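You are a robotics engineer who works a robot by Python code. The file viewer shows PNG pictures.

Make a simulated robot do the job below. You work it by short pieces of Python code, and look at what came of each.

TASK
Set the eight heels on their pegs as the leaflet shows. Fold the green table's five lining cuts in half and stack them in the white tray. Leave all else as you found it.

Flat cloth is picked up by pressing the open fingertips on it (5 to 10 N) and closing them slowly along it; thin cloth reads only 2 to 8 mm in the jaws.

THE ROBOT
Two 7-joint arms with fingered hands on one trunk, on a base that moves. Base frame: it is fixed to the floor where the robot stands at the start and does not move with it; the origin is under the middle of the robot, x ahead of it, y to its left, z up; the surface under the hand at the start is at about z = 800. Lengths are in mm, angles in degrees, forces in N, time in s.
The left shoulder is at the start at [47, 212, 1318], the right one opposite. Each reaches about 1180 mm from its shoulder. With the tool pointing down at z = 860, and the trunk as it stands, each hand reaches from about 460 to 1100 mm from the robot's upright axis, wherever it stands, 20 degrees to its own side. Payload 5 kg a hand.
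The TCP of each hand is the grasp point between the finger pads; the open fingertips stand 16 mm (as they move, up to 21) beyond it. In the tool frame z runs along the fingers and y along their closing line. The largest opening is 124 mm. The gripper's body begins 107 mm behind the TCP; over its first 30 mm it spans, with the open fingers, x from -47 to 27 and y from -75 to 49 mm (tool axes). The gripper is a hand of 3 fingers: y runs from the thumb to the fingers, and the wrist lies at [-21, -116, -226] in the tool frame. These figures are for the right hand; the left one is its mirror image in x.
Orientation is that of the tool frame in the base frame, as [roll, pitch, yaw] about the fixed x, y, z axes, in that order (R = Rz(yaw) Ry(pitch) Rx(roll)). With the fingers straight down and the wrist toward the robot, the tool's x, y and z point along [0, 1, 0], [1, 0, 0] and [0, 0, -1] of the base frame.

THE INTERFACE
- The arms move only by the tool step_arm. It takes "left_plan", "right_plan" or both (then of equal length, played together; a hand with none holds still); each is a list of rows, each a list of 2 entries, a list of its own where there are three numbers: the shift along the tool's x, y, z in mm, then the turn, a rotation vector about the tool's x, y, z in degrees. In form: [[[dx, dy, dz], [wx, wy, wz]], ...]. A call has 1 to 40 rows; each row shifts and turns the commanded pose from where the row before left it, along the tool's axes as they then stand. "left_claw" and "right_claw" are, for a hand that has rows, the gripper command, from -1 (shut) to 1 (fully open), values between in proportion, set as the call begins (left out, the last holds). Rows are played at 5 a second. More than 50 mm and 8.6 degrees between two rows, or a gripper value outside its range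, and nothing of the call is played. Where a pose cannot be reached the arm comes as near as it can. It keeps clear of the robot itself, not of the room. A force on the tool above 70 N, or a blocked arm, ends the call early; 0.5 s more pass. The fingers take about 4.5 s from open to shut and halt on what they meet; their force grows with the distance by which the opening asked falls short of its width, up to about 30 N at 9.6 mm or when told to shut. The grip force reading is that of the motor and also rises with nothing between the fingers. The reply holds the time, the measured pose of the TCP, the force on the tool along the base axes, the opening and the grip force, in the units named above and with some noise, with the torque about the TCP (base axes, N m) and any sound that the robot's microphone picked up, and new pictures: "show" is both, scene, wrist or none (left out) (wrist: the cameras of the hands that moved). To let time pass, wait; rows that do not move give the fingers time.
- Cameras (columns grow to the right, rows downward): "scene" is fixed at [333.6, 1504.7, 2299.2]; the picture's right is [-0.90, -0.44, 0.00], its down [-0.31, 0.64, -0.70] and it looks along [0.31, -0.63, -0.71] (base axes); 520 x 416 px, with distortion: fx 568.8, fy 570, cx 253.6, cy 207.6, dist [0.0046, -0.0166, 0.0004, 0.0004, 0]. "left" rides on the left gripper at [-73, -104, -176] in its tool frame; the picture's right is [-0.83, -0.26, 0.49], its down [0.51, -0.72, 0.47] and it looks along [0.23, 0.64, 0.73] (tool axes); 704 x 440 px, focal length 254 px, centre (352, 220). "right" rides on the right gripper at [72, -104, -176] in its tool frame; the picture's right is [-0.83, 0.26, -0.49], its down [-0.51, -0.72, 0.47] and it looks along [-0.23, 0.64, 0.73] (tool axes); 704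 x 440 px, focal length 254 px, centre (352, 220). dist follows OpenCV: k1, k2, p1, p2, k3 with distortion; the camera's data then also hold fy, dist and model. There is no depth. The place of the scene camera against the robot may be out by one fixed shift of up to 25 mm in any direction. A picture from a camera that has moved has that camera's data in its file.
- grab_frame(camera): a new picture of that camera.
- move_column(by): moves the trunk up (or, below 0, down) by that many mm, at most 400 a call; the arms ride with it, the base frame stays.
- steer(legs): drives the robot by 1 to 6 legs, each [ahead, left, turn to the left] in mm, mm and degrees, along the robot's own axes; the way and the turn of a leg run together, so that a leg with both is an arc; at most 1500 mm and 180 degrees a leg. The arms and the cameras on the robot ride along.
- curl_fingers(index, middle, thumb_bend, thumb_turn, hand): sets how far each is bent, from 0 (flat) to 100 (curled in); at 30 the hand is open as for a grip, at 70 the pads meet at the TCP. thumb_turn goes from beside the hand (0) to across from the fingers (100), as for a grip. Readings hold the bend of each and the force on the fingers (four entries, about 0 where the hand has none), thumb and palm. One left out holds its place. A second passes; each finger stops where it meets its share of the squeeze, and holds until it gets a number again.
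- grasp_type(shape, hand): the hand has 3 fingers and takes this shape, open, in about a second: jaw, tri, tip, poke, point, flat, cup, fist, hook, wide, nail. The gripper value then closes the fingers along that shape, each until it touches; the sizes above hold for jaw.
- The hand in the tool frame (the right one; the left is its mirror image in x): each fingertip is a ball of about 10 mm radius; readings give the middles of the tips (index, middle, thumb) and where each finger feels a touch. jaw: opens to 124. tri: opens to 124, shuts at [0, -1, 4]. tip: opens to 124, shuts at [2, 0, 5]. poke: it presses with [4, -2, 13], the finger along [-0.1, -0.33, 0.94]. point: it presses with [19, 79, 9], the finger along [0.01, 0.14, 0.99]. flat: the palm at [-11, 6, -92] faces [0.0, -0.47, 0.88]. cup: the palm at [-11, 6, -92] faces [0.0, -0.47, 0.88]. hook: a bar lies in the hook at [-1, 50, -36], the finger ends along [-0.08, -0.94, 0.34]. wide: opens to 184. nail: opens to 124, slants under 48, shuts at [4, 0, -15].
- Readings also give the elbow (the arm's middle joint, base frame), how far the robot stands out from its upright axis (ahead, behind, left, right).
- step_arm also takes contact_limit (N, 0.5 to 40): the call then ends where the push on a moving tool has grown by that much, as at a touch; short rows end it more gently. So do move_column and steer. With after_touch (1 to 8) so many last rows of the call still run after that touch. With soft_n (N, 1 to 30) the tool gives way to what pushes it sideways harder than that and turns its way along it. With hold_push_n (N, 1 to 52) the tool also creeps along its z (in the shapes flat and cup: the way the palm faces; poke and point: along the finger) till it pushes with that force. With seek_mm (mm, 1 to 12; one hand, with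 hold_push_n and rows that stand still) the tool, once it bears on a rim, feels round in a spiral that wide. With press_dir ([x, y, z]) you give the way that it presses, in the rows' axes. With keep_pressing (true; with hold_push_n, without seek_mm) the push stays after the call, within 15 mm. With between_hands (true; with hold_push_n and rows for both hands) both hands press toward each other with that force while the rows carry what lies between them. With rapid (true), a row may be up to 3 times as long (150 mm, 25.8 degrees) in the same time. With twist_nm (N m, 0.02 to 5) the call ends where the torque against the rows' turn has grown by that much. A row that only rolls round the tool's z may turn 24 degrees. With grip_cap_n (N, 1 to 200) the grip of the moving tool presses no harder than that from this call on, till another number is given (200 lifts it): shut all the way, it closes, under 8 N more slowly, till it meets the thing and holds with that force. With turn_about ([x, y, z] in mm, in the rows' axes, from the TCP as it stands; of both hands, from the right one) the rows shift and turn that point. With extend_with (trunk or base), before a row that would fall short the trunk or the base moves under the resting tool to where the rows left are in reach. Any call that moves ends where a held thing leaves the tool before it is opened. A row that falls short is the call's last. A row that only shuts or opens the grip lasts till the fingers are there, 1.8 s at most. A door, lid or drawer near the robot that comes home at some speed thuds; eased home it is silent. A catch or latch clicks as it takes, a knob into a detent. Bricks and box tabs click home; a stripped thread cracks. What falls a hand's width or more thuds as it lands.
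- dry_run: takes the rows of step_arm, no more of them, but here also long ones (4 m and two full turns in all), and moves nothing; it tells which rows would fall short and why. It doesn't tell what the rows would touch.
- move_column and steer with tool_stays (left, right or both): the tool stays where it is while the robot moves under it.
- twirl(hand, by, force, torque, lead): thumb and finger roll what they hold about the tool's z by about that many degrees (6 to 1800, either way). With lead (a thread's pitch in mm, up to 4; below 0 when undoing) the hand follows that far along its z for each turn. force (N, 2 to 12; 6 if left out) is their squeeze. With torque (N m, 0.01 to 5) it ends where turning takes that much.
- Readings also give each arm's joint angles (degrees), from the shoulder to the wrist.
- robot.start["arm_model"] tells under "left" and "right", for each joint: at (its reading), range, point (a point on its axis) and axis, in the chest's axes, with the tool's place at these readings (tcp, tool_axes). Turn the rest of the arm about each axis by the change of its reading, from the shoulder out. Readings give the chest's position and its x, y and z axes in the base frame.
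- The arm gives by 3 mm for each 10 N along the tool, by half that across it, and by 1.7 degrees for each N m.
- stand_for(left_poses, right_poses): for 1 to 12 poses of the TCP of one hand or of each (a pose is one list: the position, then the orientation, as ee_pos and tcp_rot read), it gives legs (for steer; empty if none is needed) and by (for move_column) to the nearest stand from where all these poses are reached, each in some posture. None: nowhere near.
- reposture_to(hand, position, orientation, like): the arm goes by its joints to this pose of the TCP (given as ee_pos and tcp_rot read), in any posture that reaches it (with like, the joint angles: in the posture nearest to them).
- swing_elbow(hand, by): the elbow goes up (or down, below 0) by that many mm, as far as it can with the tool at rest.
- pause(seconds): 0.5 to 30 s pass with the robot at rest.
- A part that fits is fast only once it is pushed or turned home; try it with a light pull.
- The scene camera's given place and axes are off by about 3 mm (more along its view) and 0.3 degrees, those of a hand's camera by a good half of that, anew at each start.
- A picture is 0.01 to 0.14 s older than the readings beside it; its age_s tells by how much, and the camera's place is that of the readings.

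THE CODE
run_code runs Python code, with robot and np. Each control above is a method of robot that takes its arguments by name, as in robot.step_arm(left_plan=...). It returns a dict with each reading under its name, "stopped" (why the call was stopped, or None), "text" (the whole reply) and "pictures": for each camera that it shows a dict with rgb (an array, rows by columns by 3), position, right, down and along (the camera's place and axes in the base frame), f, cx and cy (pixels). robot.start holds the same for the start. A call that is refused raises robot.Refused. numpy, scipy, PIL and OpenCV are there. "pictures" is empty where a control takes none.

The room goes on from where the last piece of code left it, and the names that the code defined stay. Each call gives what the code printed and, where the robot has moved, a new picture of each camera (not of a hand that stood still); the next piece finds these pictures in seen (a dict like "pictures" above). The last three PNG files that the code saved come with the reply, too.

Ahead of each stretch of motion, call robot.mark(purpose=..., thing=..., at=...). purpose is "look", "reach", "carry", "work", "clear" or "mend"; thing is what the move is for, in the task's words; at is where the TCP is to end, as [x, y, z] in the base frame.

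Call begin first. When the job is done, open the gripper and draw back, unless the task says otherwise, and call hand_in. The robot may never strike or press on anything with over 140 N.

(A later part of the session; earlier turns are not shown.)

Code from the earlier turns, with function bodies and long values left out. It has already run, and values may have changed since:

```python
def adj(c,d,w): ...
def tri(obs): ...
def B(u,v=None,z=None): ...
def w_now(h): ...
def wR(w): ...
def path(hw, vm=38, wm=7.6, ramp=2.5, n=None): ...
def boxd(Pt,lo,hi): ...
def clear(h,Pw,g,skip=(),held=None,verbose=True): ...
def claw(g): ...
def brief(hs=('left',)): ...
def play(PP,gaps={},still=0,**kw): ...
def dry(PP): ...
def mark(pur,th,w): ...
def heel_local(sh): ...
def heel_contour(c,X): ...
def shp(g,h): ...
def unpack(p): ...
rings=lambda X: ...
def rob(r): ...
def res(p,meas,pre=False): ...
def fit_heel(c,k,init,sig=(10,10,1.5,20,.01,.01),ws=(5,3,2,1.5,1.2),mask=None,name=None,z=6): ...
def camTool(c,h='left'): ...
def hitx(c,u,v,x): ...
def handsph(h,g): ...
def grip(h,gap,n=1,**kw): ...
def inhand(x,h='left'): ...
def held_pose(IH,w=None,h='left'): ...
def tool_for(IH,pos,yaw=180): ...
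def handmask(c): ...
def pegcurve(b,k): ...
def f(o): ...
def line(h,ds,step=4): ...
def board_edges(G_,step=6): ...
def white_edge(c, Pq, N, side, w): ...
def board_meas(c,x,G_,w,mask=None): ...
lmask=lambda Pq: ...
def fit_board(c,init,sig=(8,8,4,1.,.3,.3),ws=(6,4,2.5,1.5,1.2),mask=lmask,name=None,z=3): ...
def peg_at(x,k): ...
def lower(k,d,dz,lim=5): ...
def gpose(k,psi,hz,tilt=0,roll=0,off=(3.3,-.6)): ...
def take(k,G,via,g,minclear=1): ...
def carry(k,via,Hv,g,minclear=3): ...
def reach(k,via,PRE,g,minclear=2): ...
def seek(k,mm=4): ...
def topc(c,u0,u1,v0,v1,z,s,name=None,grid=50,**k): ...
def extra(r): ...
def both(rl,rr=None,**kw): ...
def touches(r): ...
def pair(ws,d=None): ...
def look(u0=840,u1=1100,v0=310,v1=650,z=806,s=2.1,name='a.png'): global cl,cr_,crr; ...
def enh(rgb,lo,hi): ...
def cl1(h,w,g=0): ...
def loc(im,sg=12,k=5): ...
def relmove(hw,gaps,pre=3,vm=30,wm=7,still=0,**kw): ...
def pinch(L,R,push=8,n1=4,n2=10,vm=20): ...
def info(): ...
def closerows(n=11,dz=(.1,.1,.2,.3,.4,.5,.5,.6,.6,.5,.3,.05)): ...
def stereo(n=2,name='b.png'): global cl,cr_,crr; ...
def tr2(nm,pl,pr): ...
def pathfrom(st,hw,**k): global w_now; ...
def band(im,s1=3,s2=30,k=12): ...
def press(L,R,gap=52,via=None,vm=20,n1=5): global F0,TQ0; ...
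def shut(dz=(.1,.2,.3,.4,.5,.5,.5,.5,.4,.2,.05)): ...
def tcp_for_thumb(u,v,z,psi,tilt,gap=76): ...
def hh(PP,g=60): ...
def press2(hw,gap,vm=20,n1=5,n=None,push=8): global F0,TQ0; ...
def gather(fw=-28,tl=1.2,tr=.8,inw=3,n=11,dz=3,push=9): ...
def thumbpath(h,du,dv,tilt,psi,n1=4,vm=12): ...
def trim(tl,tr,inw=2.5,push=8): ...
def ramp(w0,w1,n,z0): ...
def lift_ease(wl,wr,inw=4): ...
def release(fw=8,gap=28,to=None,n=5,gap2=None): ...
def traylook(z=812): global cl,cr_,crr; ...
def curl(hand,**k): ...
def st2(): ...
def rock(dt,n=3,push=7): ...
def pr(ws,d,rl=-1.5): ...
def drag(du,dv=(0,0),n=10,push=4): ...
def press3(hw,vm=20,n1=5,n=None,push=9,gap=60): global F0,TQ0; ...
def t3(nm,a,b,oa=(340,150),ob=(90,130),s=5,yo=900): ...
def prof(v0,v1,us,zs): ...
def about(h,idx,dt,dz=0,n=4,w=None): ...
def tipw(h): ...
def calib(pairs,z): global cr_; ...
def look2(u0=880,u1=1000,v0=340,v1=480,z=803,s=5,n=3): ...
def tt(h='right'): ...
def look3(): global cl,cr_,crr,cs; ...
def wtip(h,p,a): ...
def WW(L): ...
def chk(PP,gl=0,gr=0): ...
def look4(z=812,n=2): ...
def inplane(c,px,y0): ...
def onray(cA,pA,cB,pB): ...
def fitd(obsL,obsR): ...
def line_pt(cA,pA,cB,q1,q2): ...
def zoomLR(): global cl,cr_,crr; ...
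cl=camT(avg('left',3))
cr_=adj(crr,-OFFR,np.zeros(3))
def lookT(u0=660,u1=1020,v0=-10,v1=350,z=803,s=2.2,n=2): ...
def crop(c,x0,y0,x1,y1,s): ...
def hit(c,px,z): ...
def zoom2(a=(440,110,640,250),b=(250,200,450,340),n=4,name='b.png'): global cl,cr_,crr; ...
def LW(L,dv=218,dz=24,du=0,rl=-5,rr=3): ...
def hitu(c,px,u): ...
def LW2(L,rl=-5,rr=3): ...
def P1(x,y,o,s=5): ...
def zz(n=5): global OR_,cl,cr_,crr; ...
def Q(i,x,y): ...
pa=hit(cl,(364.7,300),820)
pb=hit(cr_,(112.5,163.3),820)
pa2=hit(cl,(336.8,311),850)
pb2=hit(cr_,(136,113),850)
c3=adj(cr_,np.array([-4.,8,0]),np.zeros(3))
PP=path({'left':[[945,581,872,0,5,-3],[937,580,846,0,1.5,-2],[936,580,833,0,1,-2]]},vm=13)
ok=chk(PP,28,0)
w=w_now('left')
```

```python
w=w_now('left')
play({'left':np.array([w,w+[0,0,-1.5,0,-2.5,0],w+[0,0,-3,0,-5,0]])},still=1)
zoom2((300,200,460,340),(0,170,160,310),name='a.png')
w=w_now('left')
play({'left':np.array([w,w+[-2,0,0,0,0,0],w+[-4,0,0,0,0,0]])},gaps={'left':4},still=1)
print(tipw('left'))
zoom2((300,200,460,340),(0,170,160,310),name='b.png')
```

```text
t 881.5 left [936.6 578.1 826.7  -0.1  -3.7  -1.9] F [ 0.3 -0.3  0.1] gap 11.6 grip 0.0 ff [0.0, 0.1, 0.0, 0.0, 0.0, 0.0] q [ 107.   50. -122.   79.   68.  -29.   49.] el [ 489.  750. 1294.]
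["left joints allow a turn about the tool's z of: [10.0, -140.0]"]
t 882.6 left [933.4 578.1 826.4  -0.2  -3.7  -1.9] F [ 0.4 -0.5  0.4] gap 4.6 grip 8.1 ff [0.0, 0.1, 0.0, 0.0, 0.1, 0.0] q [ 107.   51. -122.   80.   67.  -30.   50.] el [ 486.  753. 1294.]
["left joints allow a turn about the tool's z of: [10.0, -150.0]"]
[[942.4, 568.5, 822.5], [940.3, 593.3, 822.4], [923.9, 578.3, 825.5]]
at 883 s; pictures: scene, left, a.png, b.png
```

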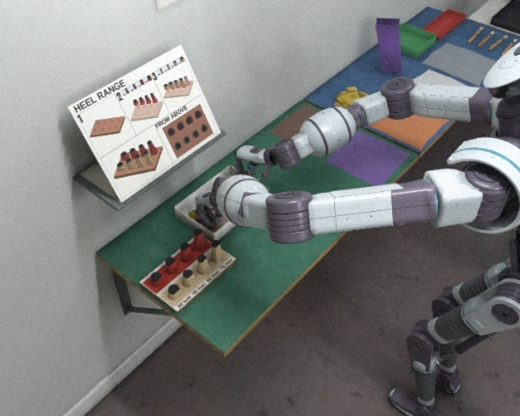

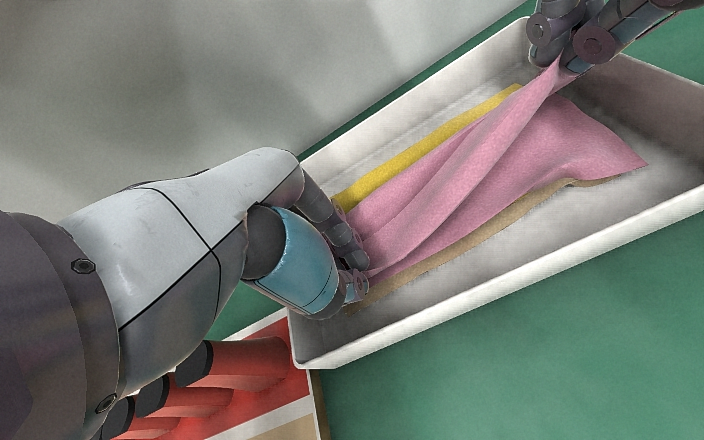

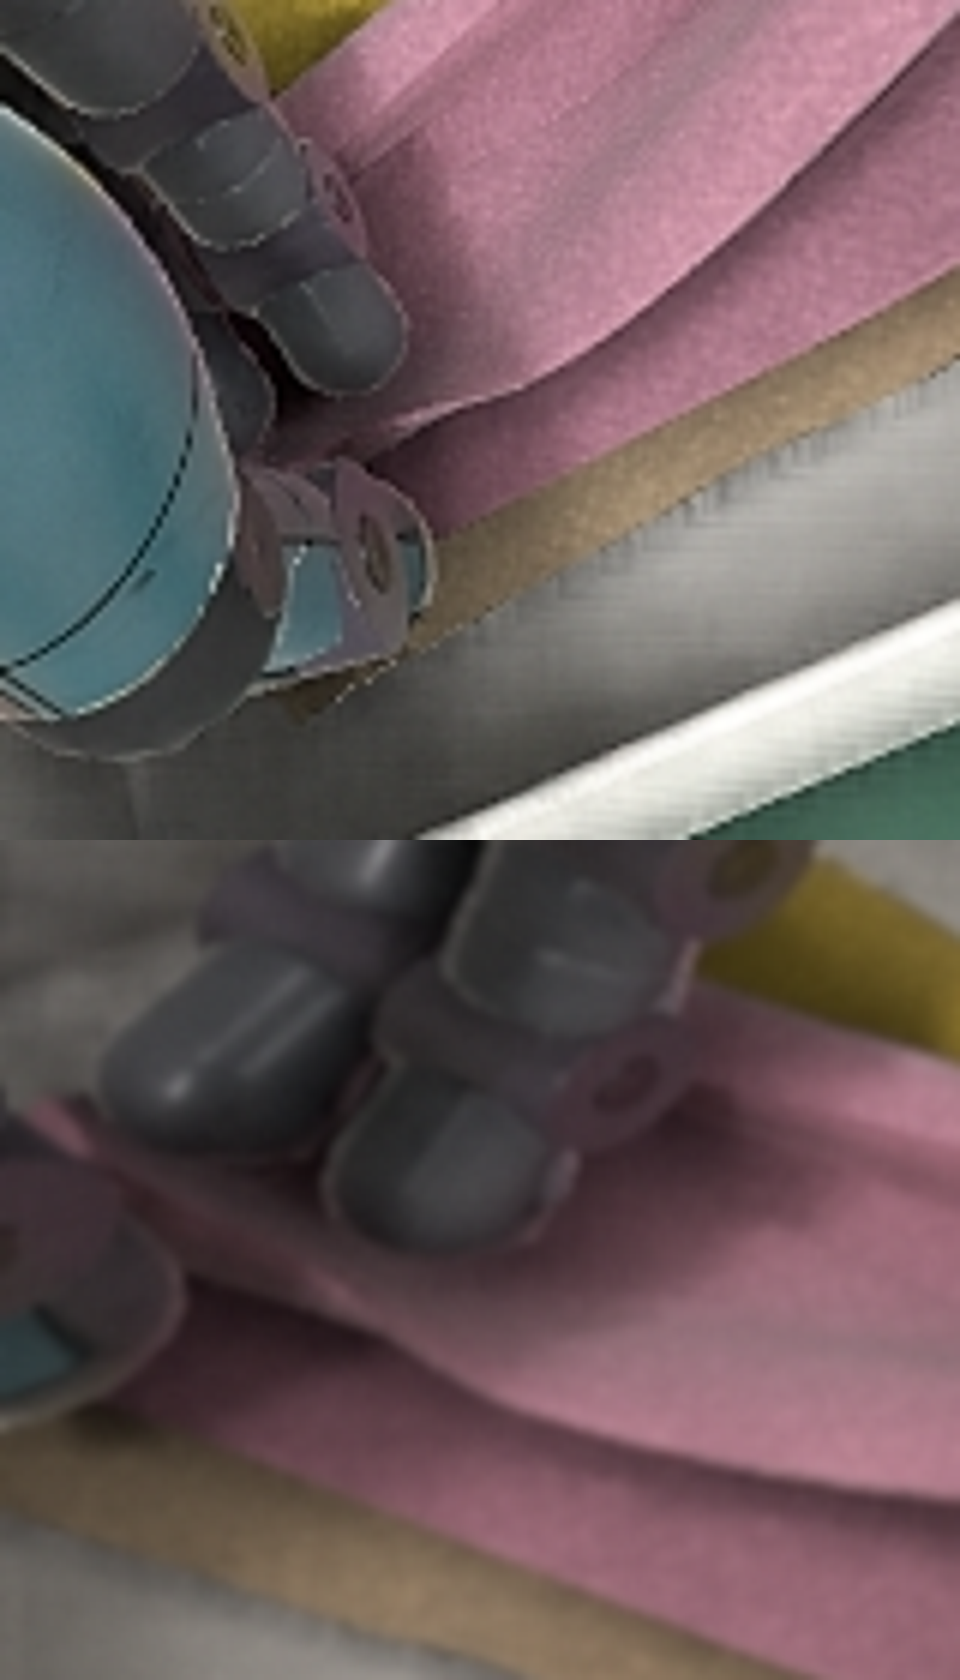

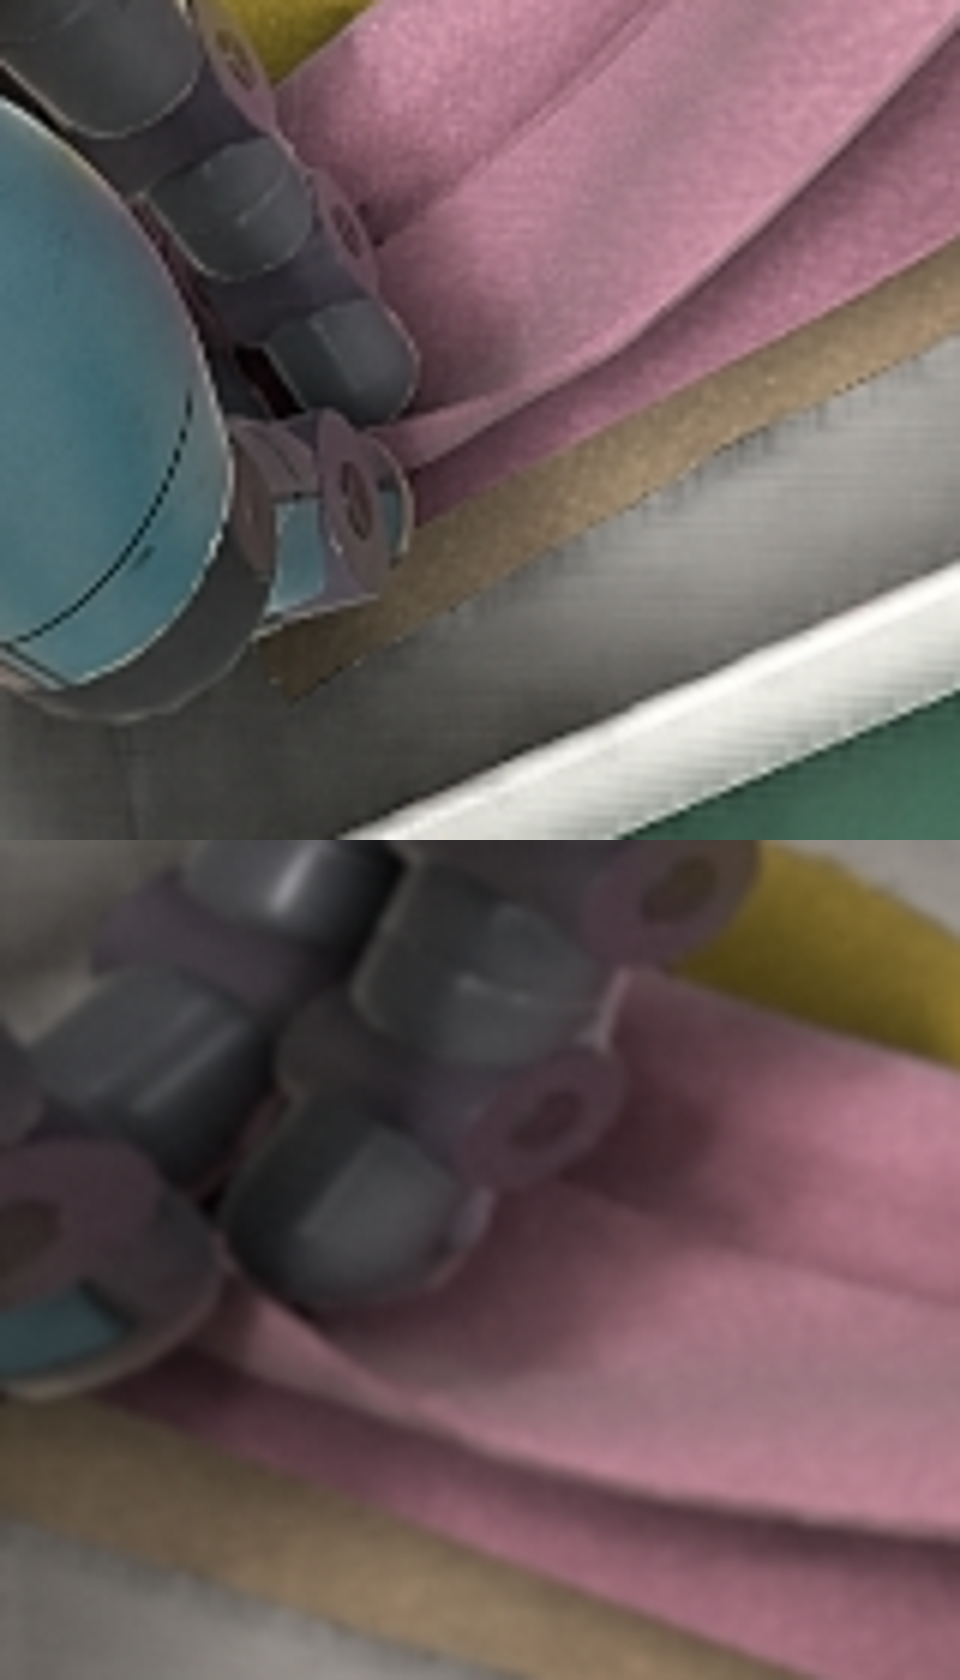

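```python
w=w_now('left')
play({'left':np.array([w,w+[0,0,-1,0,2,0],w+[0,0,-2,0,3.5,0]])},gaps={'left':0},still=3,grip_cap_n=20)
print(tipw('left'))
PP=path({'left':[wtip('left',(940,578,838),(0,5,-2)),wtip('left',(955,578,858),(0,12,-3))]},vm=9)
play(PP,still=1)
look4(815)
```

```text
t 884.3 left [932.5 577.5 825.    0.2  -0.3  -1.9] F [ 0.3 -0.4  0.5] gap 2.3 grip 19.6 ff [0.0, 0.0, 0.1, 0.0, 0.0, 0.1] q [ 106.   52. -120.   82.   57.  -28.   58.] el [ 476.  760. 1286.]
["left joints allow a turn about the tool's z of: [10.0, -160.0]"]
[[941.8, 569.7, 820.4], [938.3, 592.1, 821.3], [924.7, 578.8, 823.3]]
t 886.4 left [956.4 578.6 863.3  -0.3  11.9  -2.9] F [-0.1 -0.5 -0.2] gap 2.3 grip 19.7 ff [0.0, 0.1, 0.0, 0.0, 0.1, 0.0] q [ 100.   57. -110.   86.   34.  -27.   73.] el [ 444.  784. 1265.]
["left joints allow a turn about the tool's z of: [30.0, -160.0]"]
at 887 s; pictures: scene, left, b.png, a.png
```

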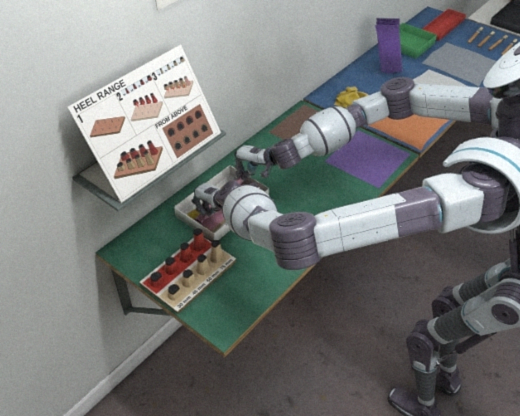

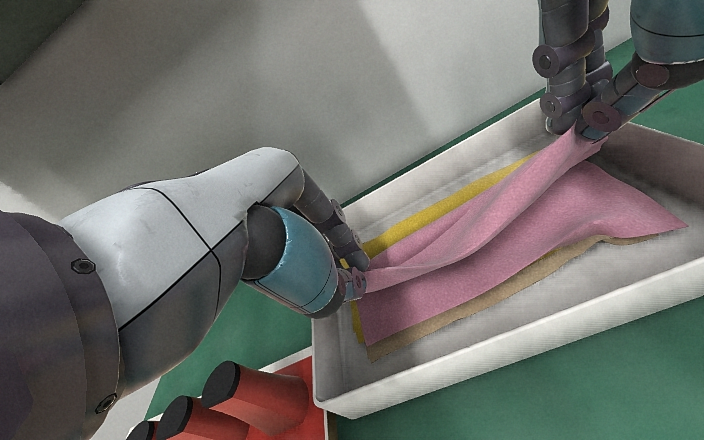

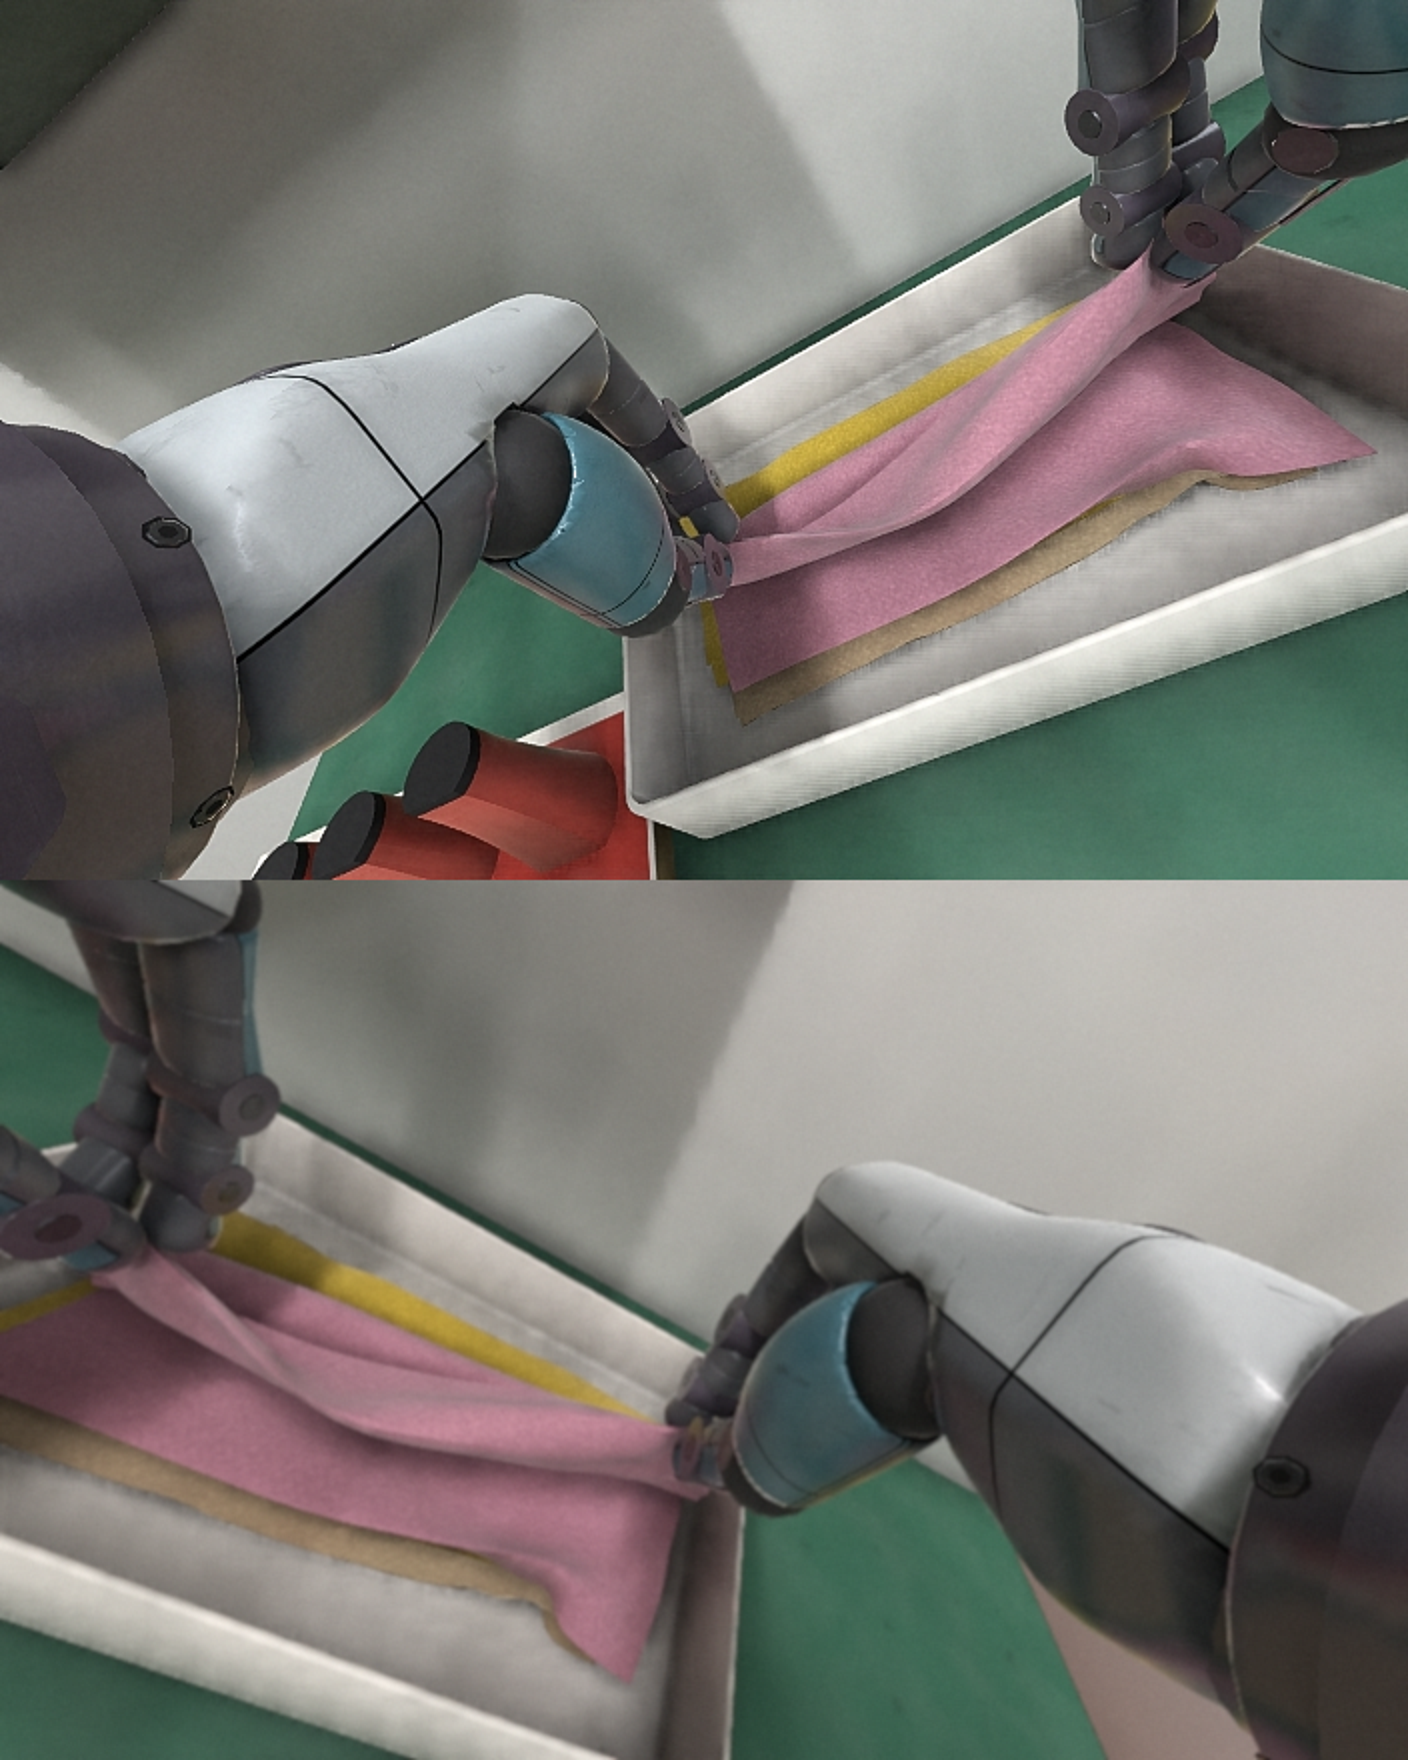

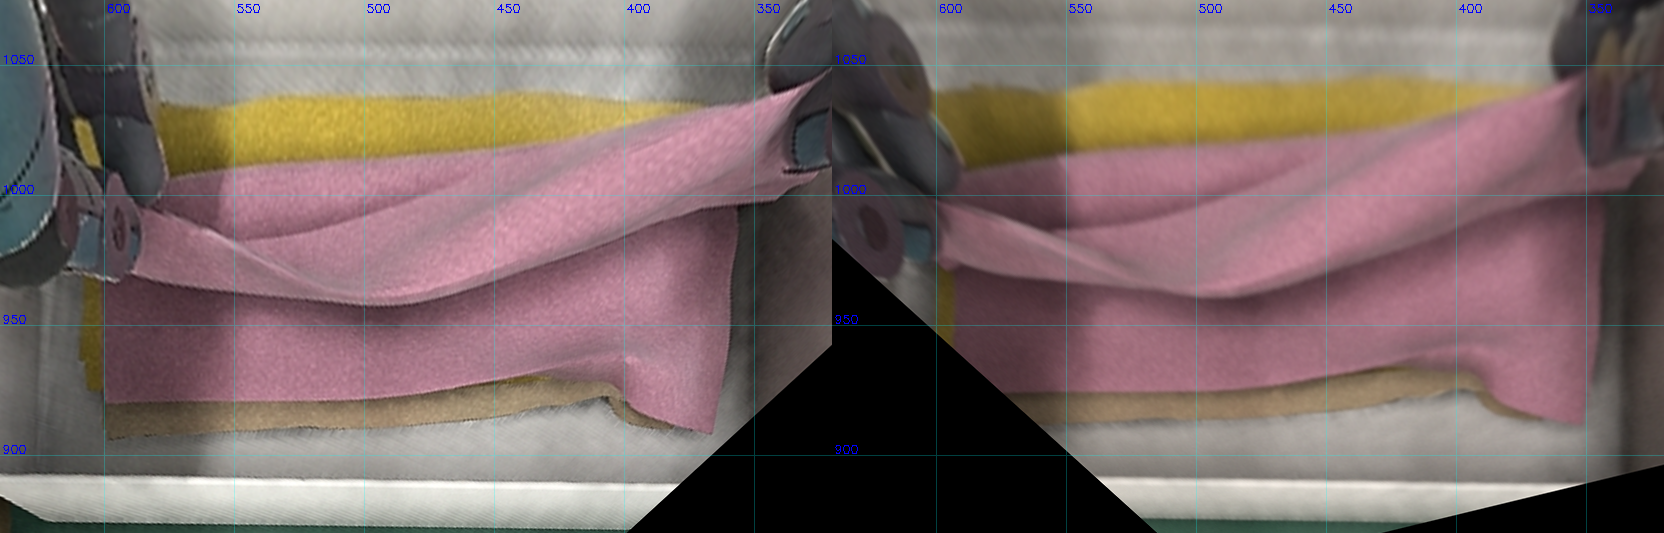

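```python
robot.mark(purpose='mend',thing='pink lining cut',at=B(986,581,842).tolist())
def L2(L,rl=-3,rr=2):
    return WW([((a[0],a[1],a[2]),(0,t,rl),(b[0],b[1],b[2]),(0,t,rr)) for a,b,t in L])
PP=path(L2([((990,581,884),(1000,368,890),18),((1024,582,894),(1024,367,898),20),((1034,582,888),(1034,367,892),20),((1015,582,874),(1013,367,877),18),((995,582,853),(992,367,855),14)]),vm=10)
ok=chk(PP)
if ok[0] and ok[1]>4:
    play(PP,still=1);look4(815)
```

```text
every row is in reach
left fingertips at the last pose, as now bent (base frame): [[1116.0, 306.0, 857.0], [1119.0, 329.0, 857.0], [1102.0, 319.0, 855.0]]
right fingertips at the last pose, as now bent (base frame): [[1057.0, 125.0, 853.0], [1050.0, 102.0, 853.0], [1042.0, 119.0, 851.0]]
left 18 rows; ik err 0.0; q [  99.   53. -109.   80.   33.  -24.   74.] hand-tray 18@18;
right 18 rows; ik err 0.0; q [ 89.   4. -95.  67.  22. -61.  86.] hand-tray 16@18;
hh (np.float64(47.9), 0) min 16.2
t 890.5 left [995.2 582.6 858.3   0.4  14.2  -3.2] F [ 0.1 -0.6  0. ] gap 2.3 grip 19.9 ff [0.0, 0.0, 0.1, 0.1, 0.1, 0.0] q [  98.   54. -109.   80.   32.  -24.   75.] el [ 465.  765. 1254.]
t 890.5 right [990.5 376.2 857.   -0.   14.    2.2] F [-0.1  0.3 -0.2] gap 0.0 grip 17.7 ff [0.1, 0.0, 0.0, 0.0, 0.0, 0.1] q [ 89.   4. -95.  67.  22. -61.  86.] el [ 609.  -24. 1157.]
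["left joints allow a turn about the tool's z of: [110.0, -160.0]", "right joints allow a turn about the tool's z of: [70.0, -50.0]"]
at 891 s; pictures: scene, right, left, b.png, a.png
```

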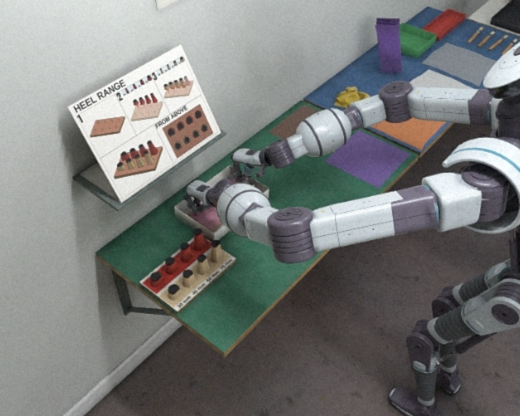

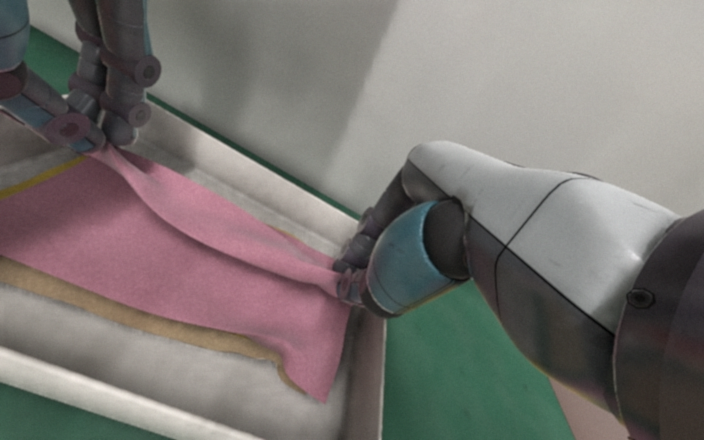

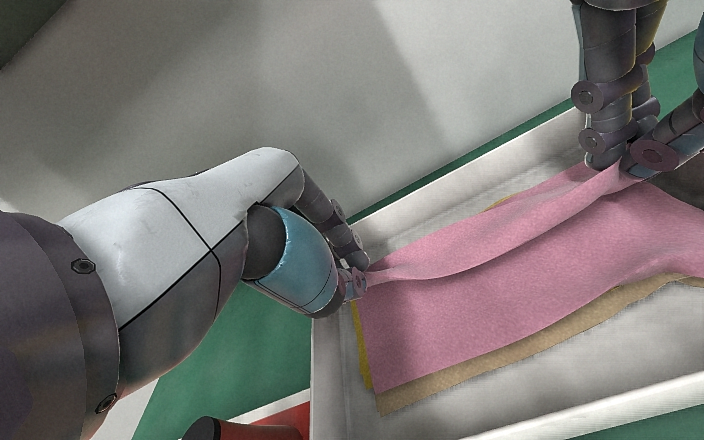

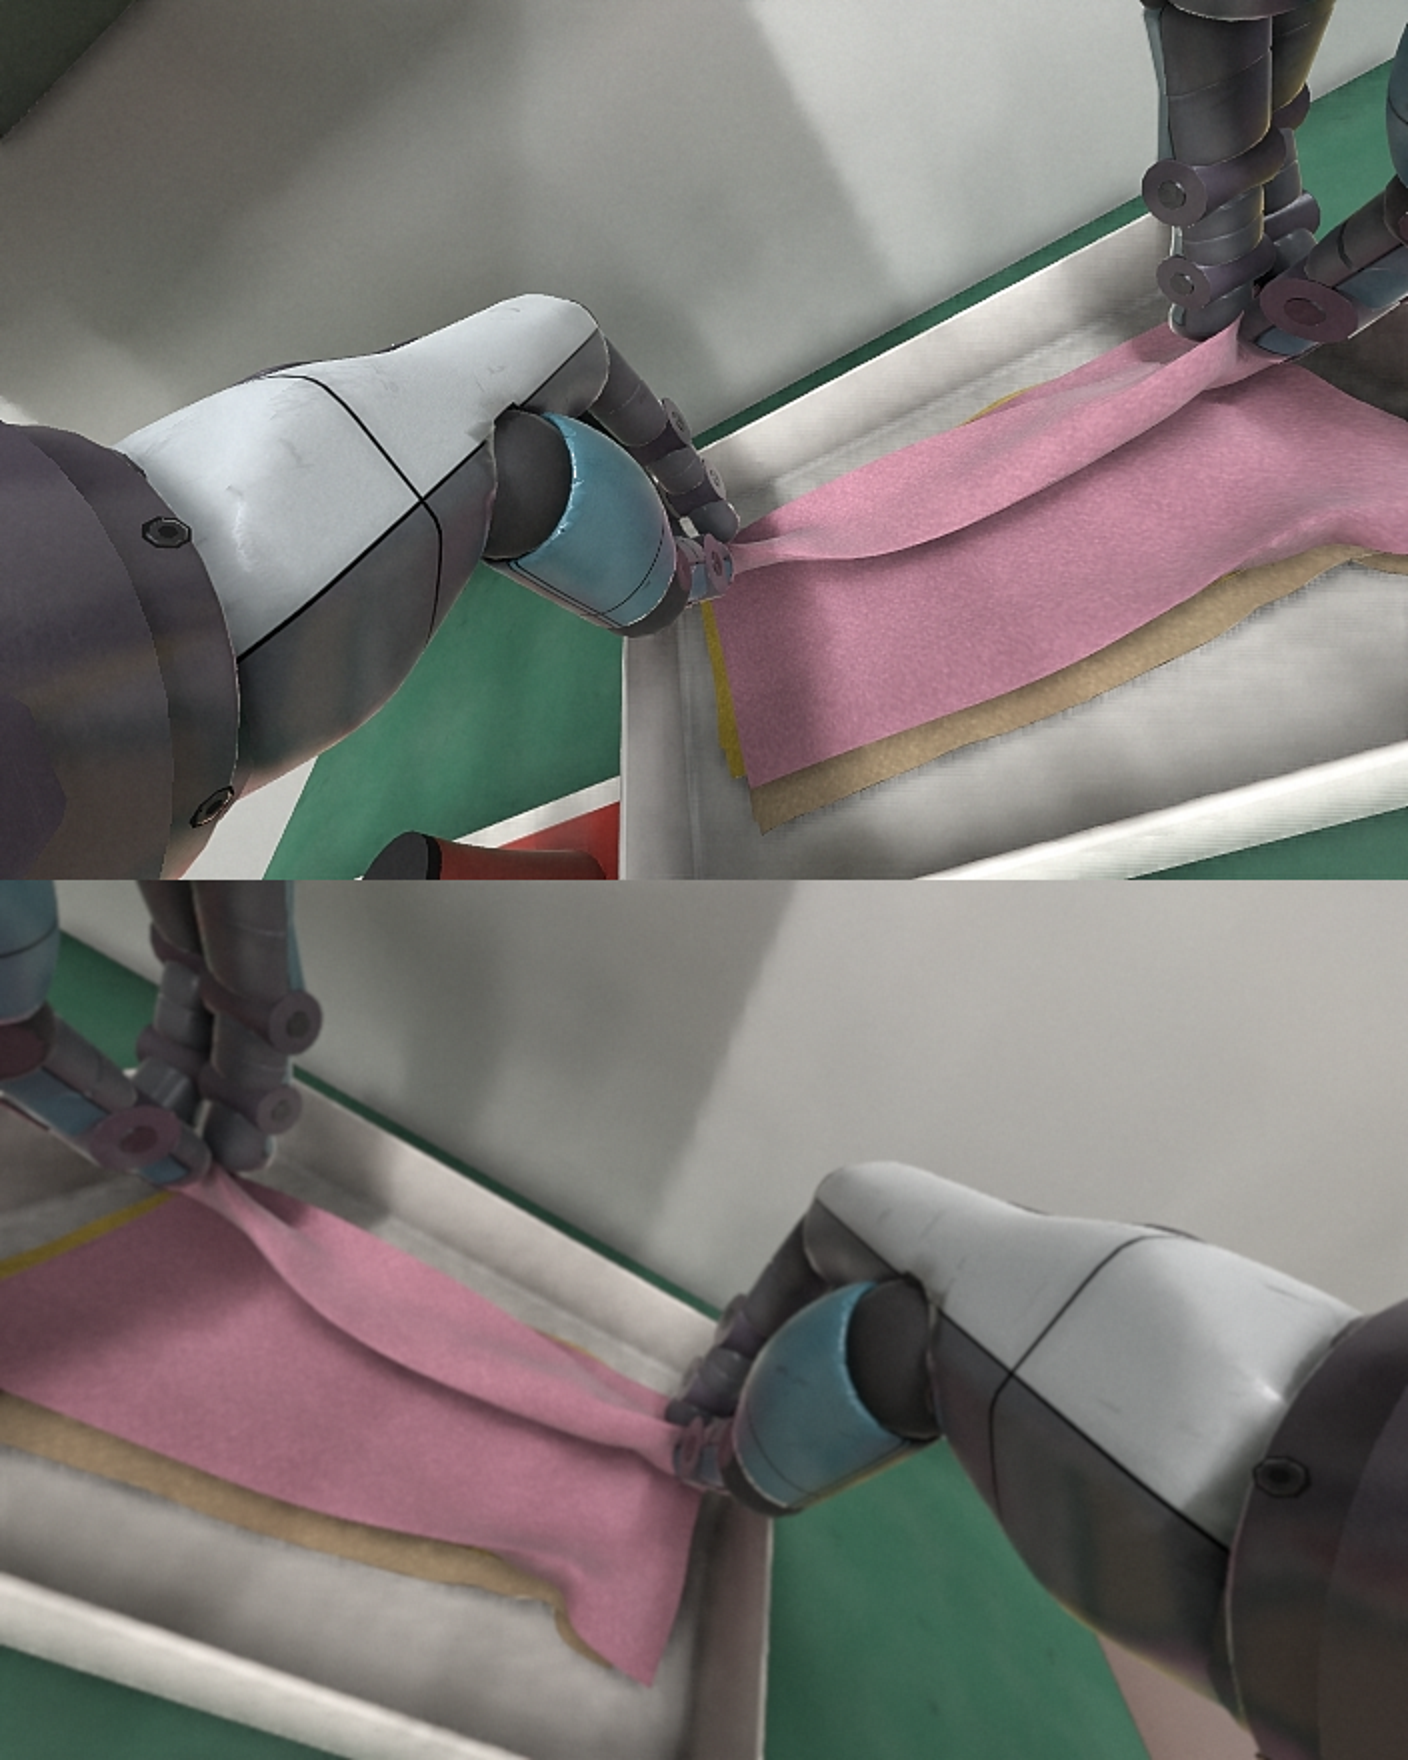

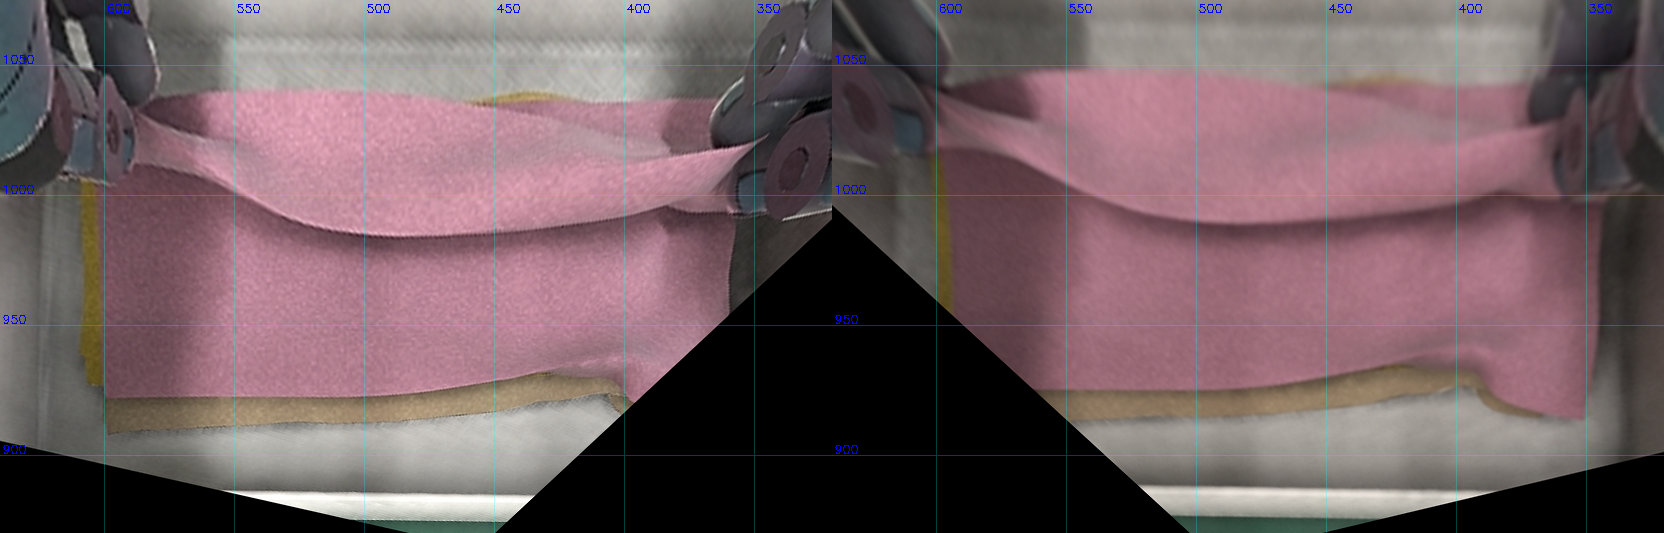

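```python
PP=path(L2([((989,582,844),(985,367,844),9),((985,582,836),(980,367,836),4)]),vm=8)
ok=chk(PP,20,20)
play(PP,still=1)
robot.mark(purpose='clear',thing='pink lining cut',at=B(995,578,870).tolist())
wl=w_now('left');wr=w_now('right')
PP={'left':np.array([wl,wl,wl+[0,0,2,0,0,0],wl+[0,0,7,0,-1,0],wl+[2,0,16,0,-2,0],wl+[4,0,26,0,-3,0],wl+[5,0,32,0,-4,0]]),'right':np.array([wr,wr,wr+[0,0,2,0,0,0],wr+[0,0,7,0,-1,0],wr+[2,0,16,0,-2,0],wr+[4,0,26,0,-3,0],wr+[5,0,32,0,-4,0]])}
play(PP,gaps={'left':30,'right':30},still=1);look4(820)
```

```text
every row is in reach
left fingertips at the last pose, as now bent (base frame): [[1107.0, 308.0, 838.0], [1110.0, 331.0, 839.0], [1093.0, 321.0, 840.0]]
right fingertips at the last pose, as now bent (base frame): [[1046.0, 128.0, 834.0], [1038.0, 106.0, 833.0], [1029.0, 123.0, 833.0]]
left 6 rows; ik err 0.0; q [ 106.   49. -121.   75.   60.  -23.   56.] hand-tray 17@5; hand-table 24@6;
right 6 rows; ik err 0.0; q [ 89.   3. -93.  62.  34. -60.  77.] hand-tray 15@4; hand-table 20@6;
hh (np.float64(50.7), 0) min 15.3
t 895.0 left [986.9 581.8 842.8  -0.1   4.3  -2.8] F [-0.  -0.2 -0.2] gap 2.3 grip 19.9 ff [0.2, 0.0, 0.1, 0.1, 0.0, 0.1] q [ 106.   49. -121.   75.   59.  -23.   57.] el [ 497.  741. 1287.]
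t 895.0 right [978.2 376.5 837.9  -0.    4.4   2. ] F [-0.3  0.5 -0.1] gap 0.0 grip 17.8 ff [0.0, 0.0, 0.0, 0.1, 0.0, 0.1] q [ 89.   3. -93.  62.  34. -60.  78.] el [ 610.  -13. 1159.]
["left joints allow a turn about the tool's z of: [0.0, -140.0]", "right joints allow a turn about the tool's z of: [60.0, -50.0]"]
t 897.9 left [991.8 582.5 874.5  -0.3   0.1  -3.2] F [0.2 0.  0.1] gap 31.0 grip 0.0 ff [0.1, 0.0, 0.0, 0.0, 0.1, 0.0] q [ 110.   48. -122.   74.   76.  -27.   43.] el [ 505.  736. 1309.]
t 897.9 right [982.8 376.3 871.2  -0.2   0.3   1.7] F [-0.3  0.3 -0.1] gap 29.9 grip 0.1 ff [0.1, 0.0, 0.0, 0.1, 0.0, 0.1] q [ 92.   2. -92.  61.  41. -63.  72.] el [ 616.   -8. 1180.]
["left joints allow a turn about the tool's z of: [0.0, -130.0]", "right joints allow a turn about the tool's z of: [60.0, -90.0]"]
at 898 s; pictures: scene, right, left, b.png, a.png
```

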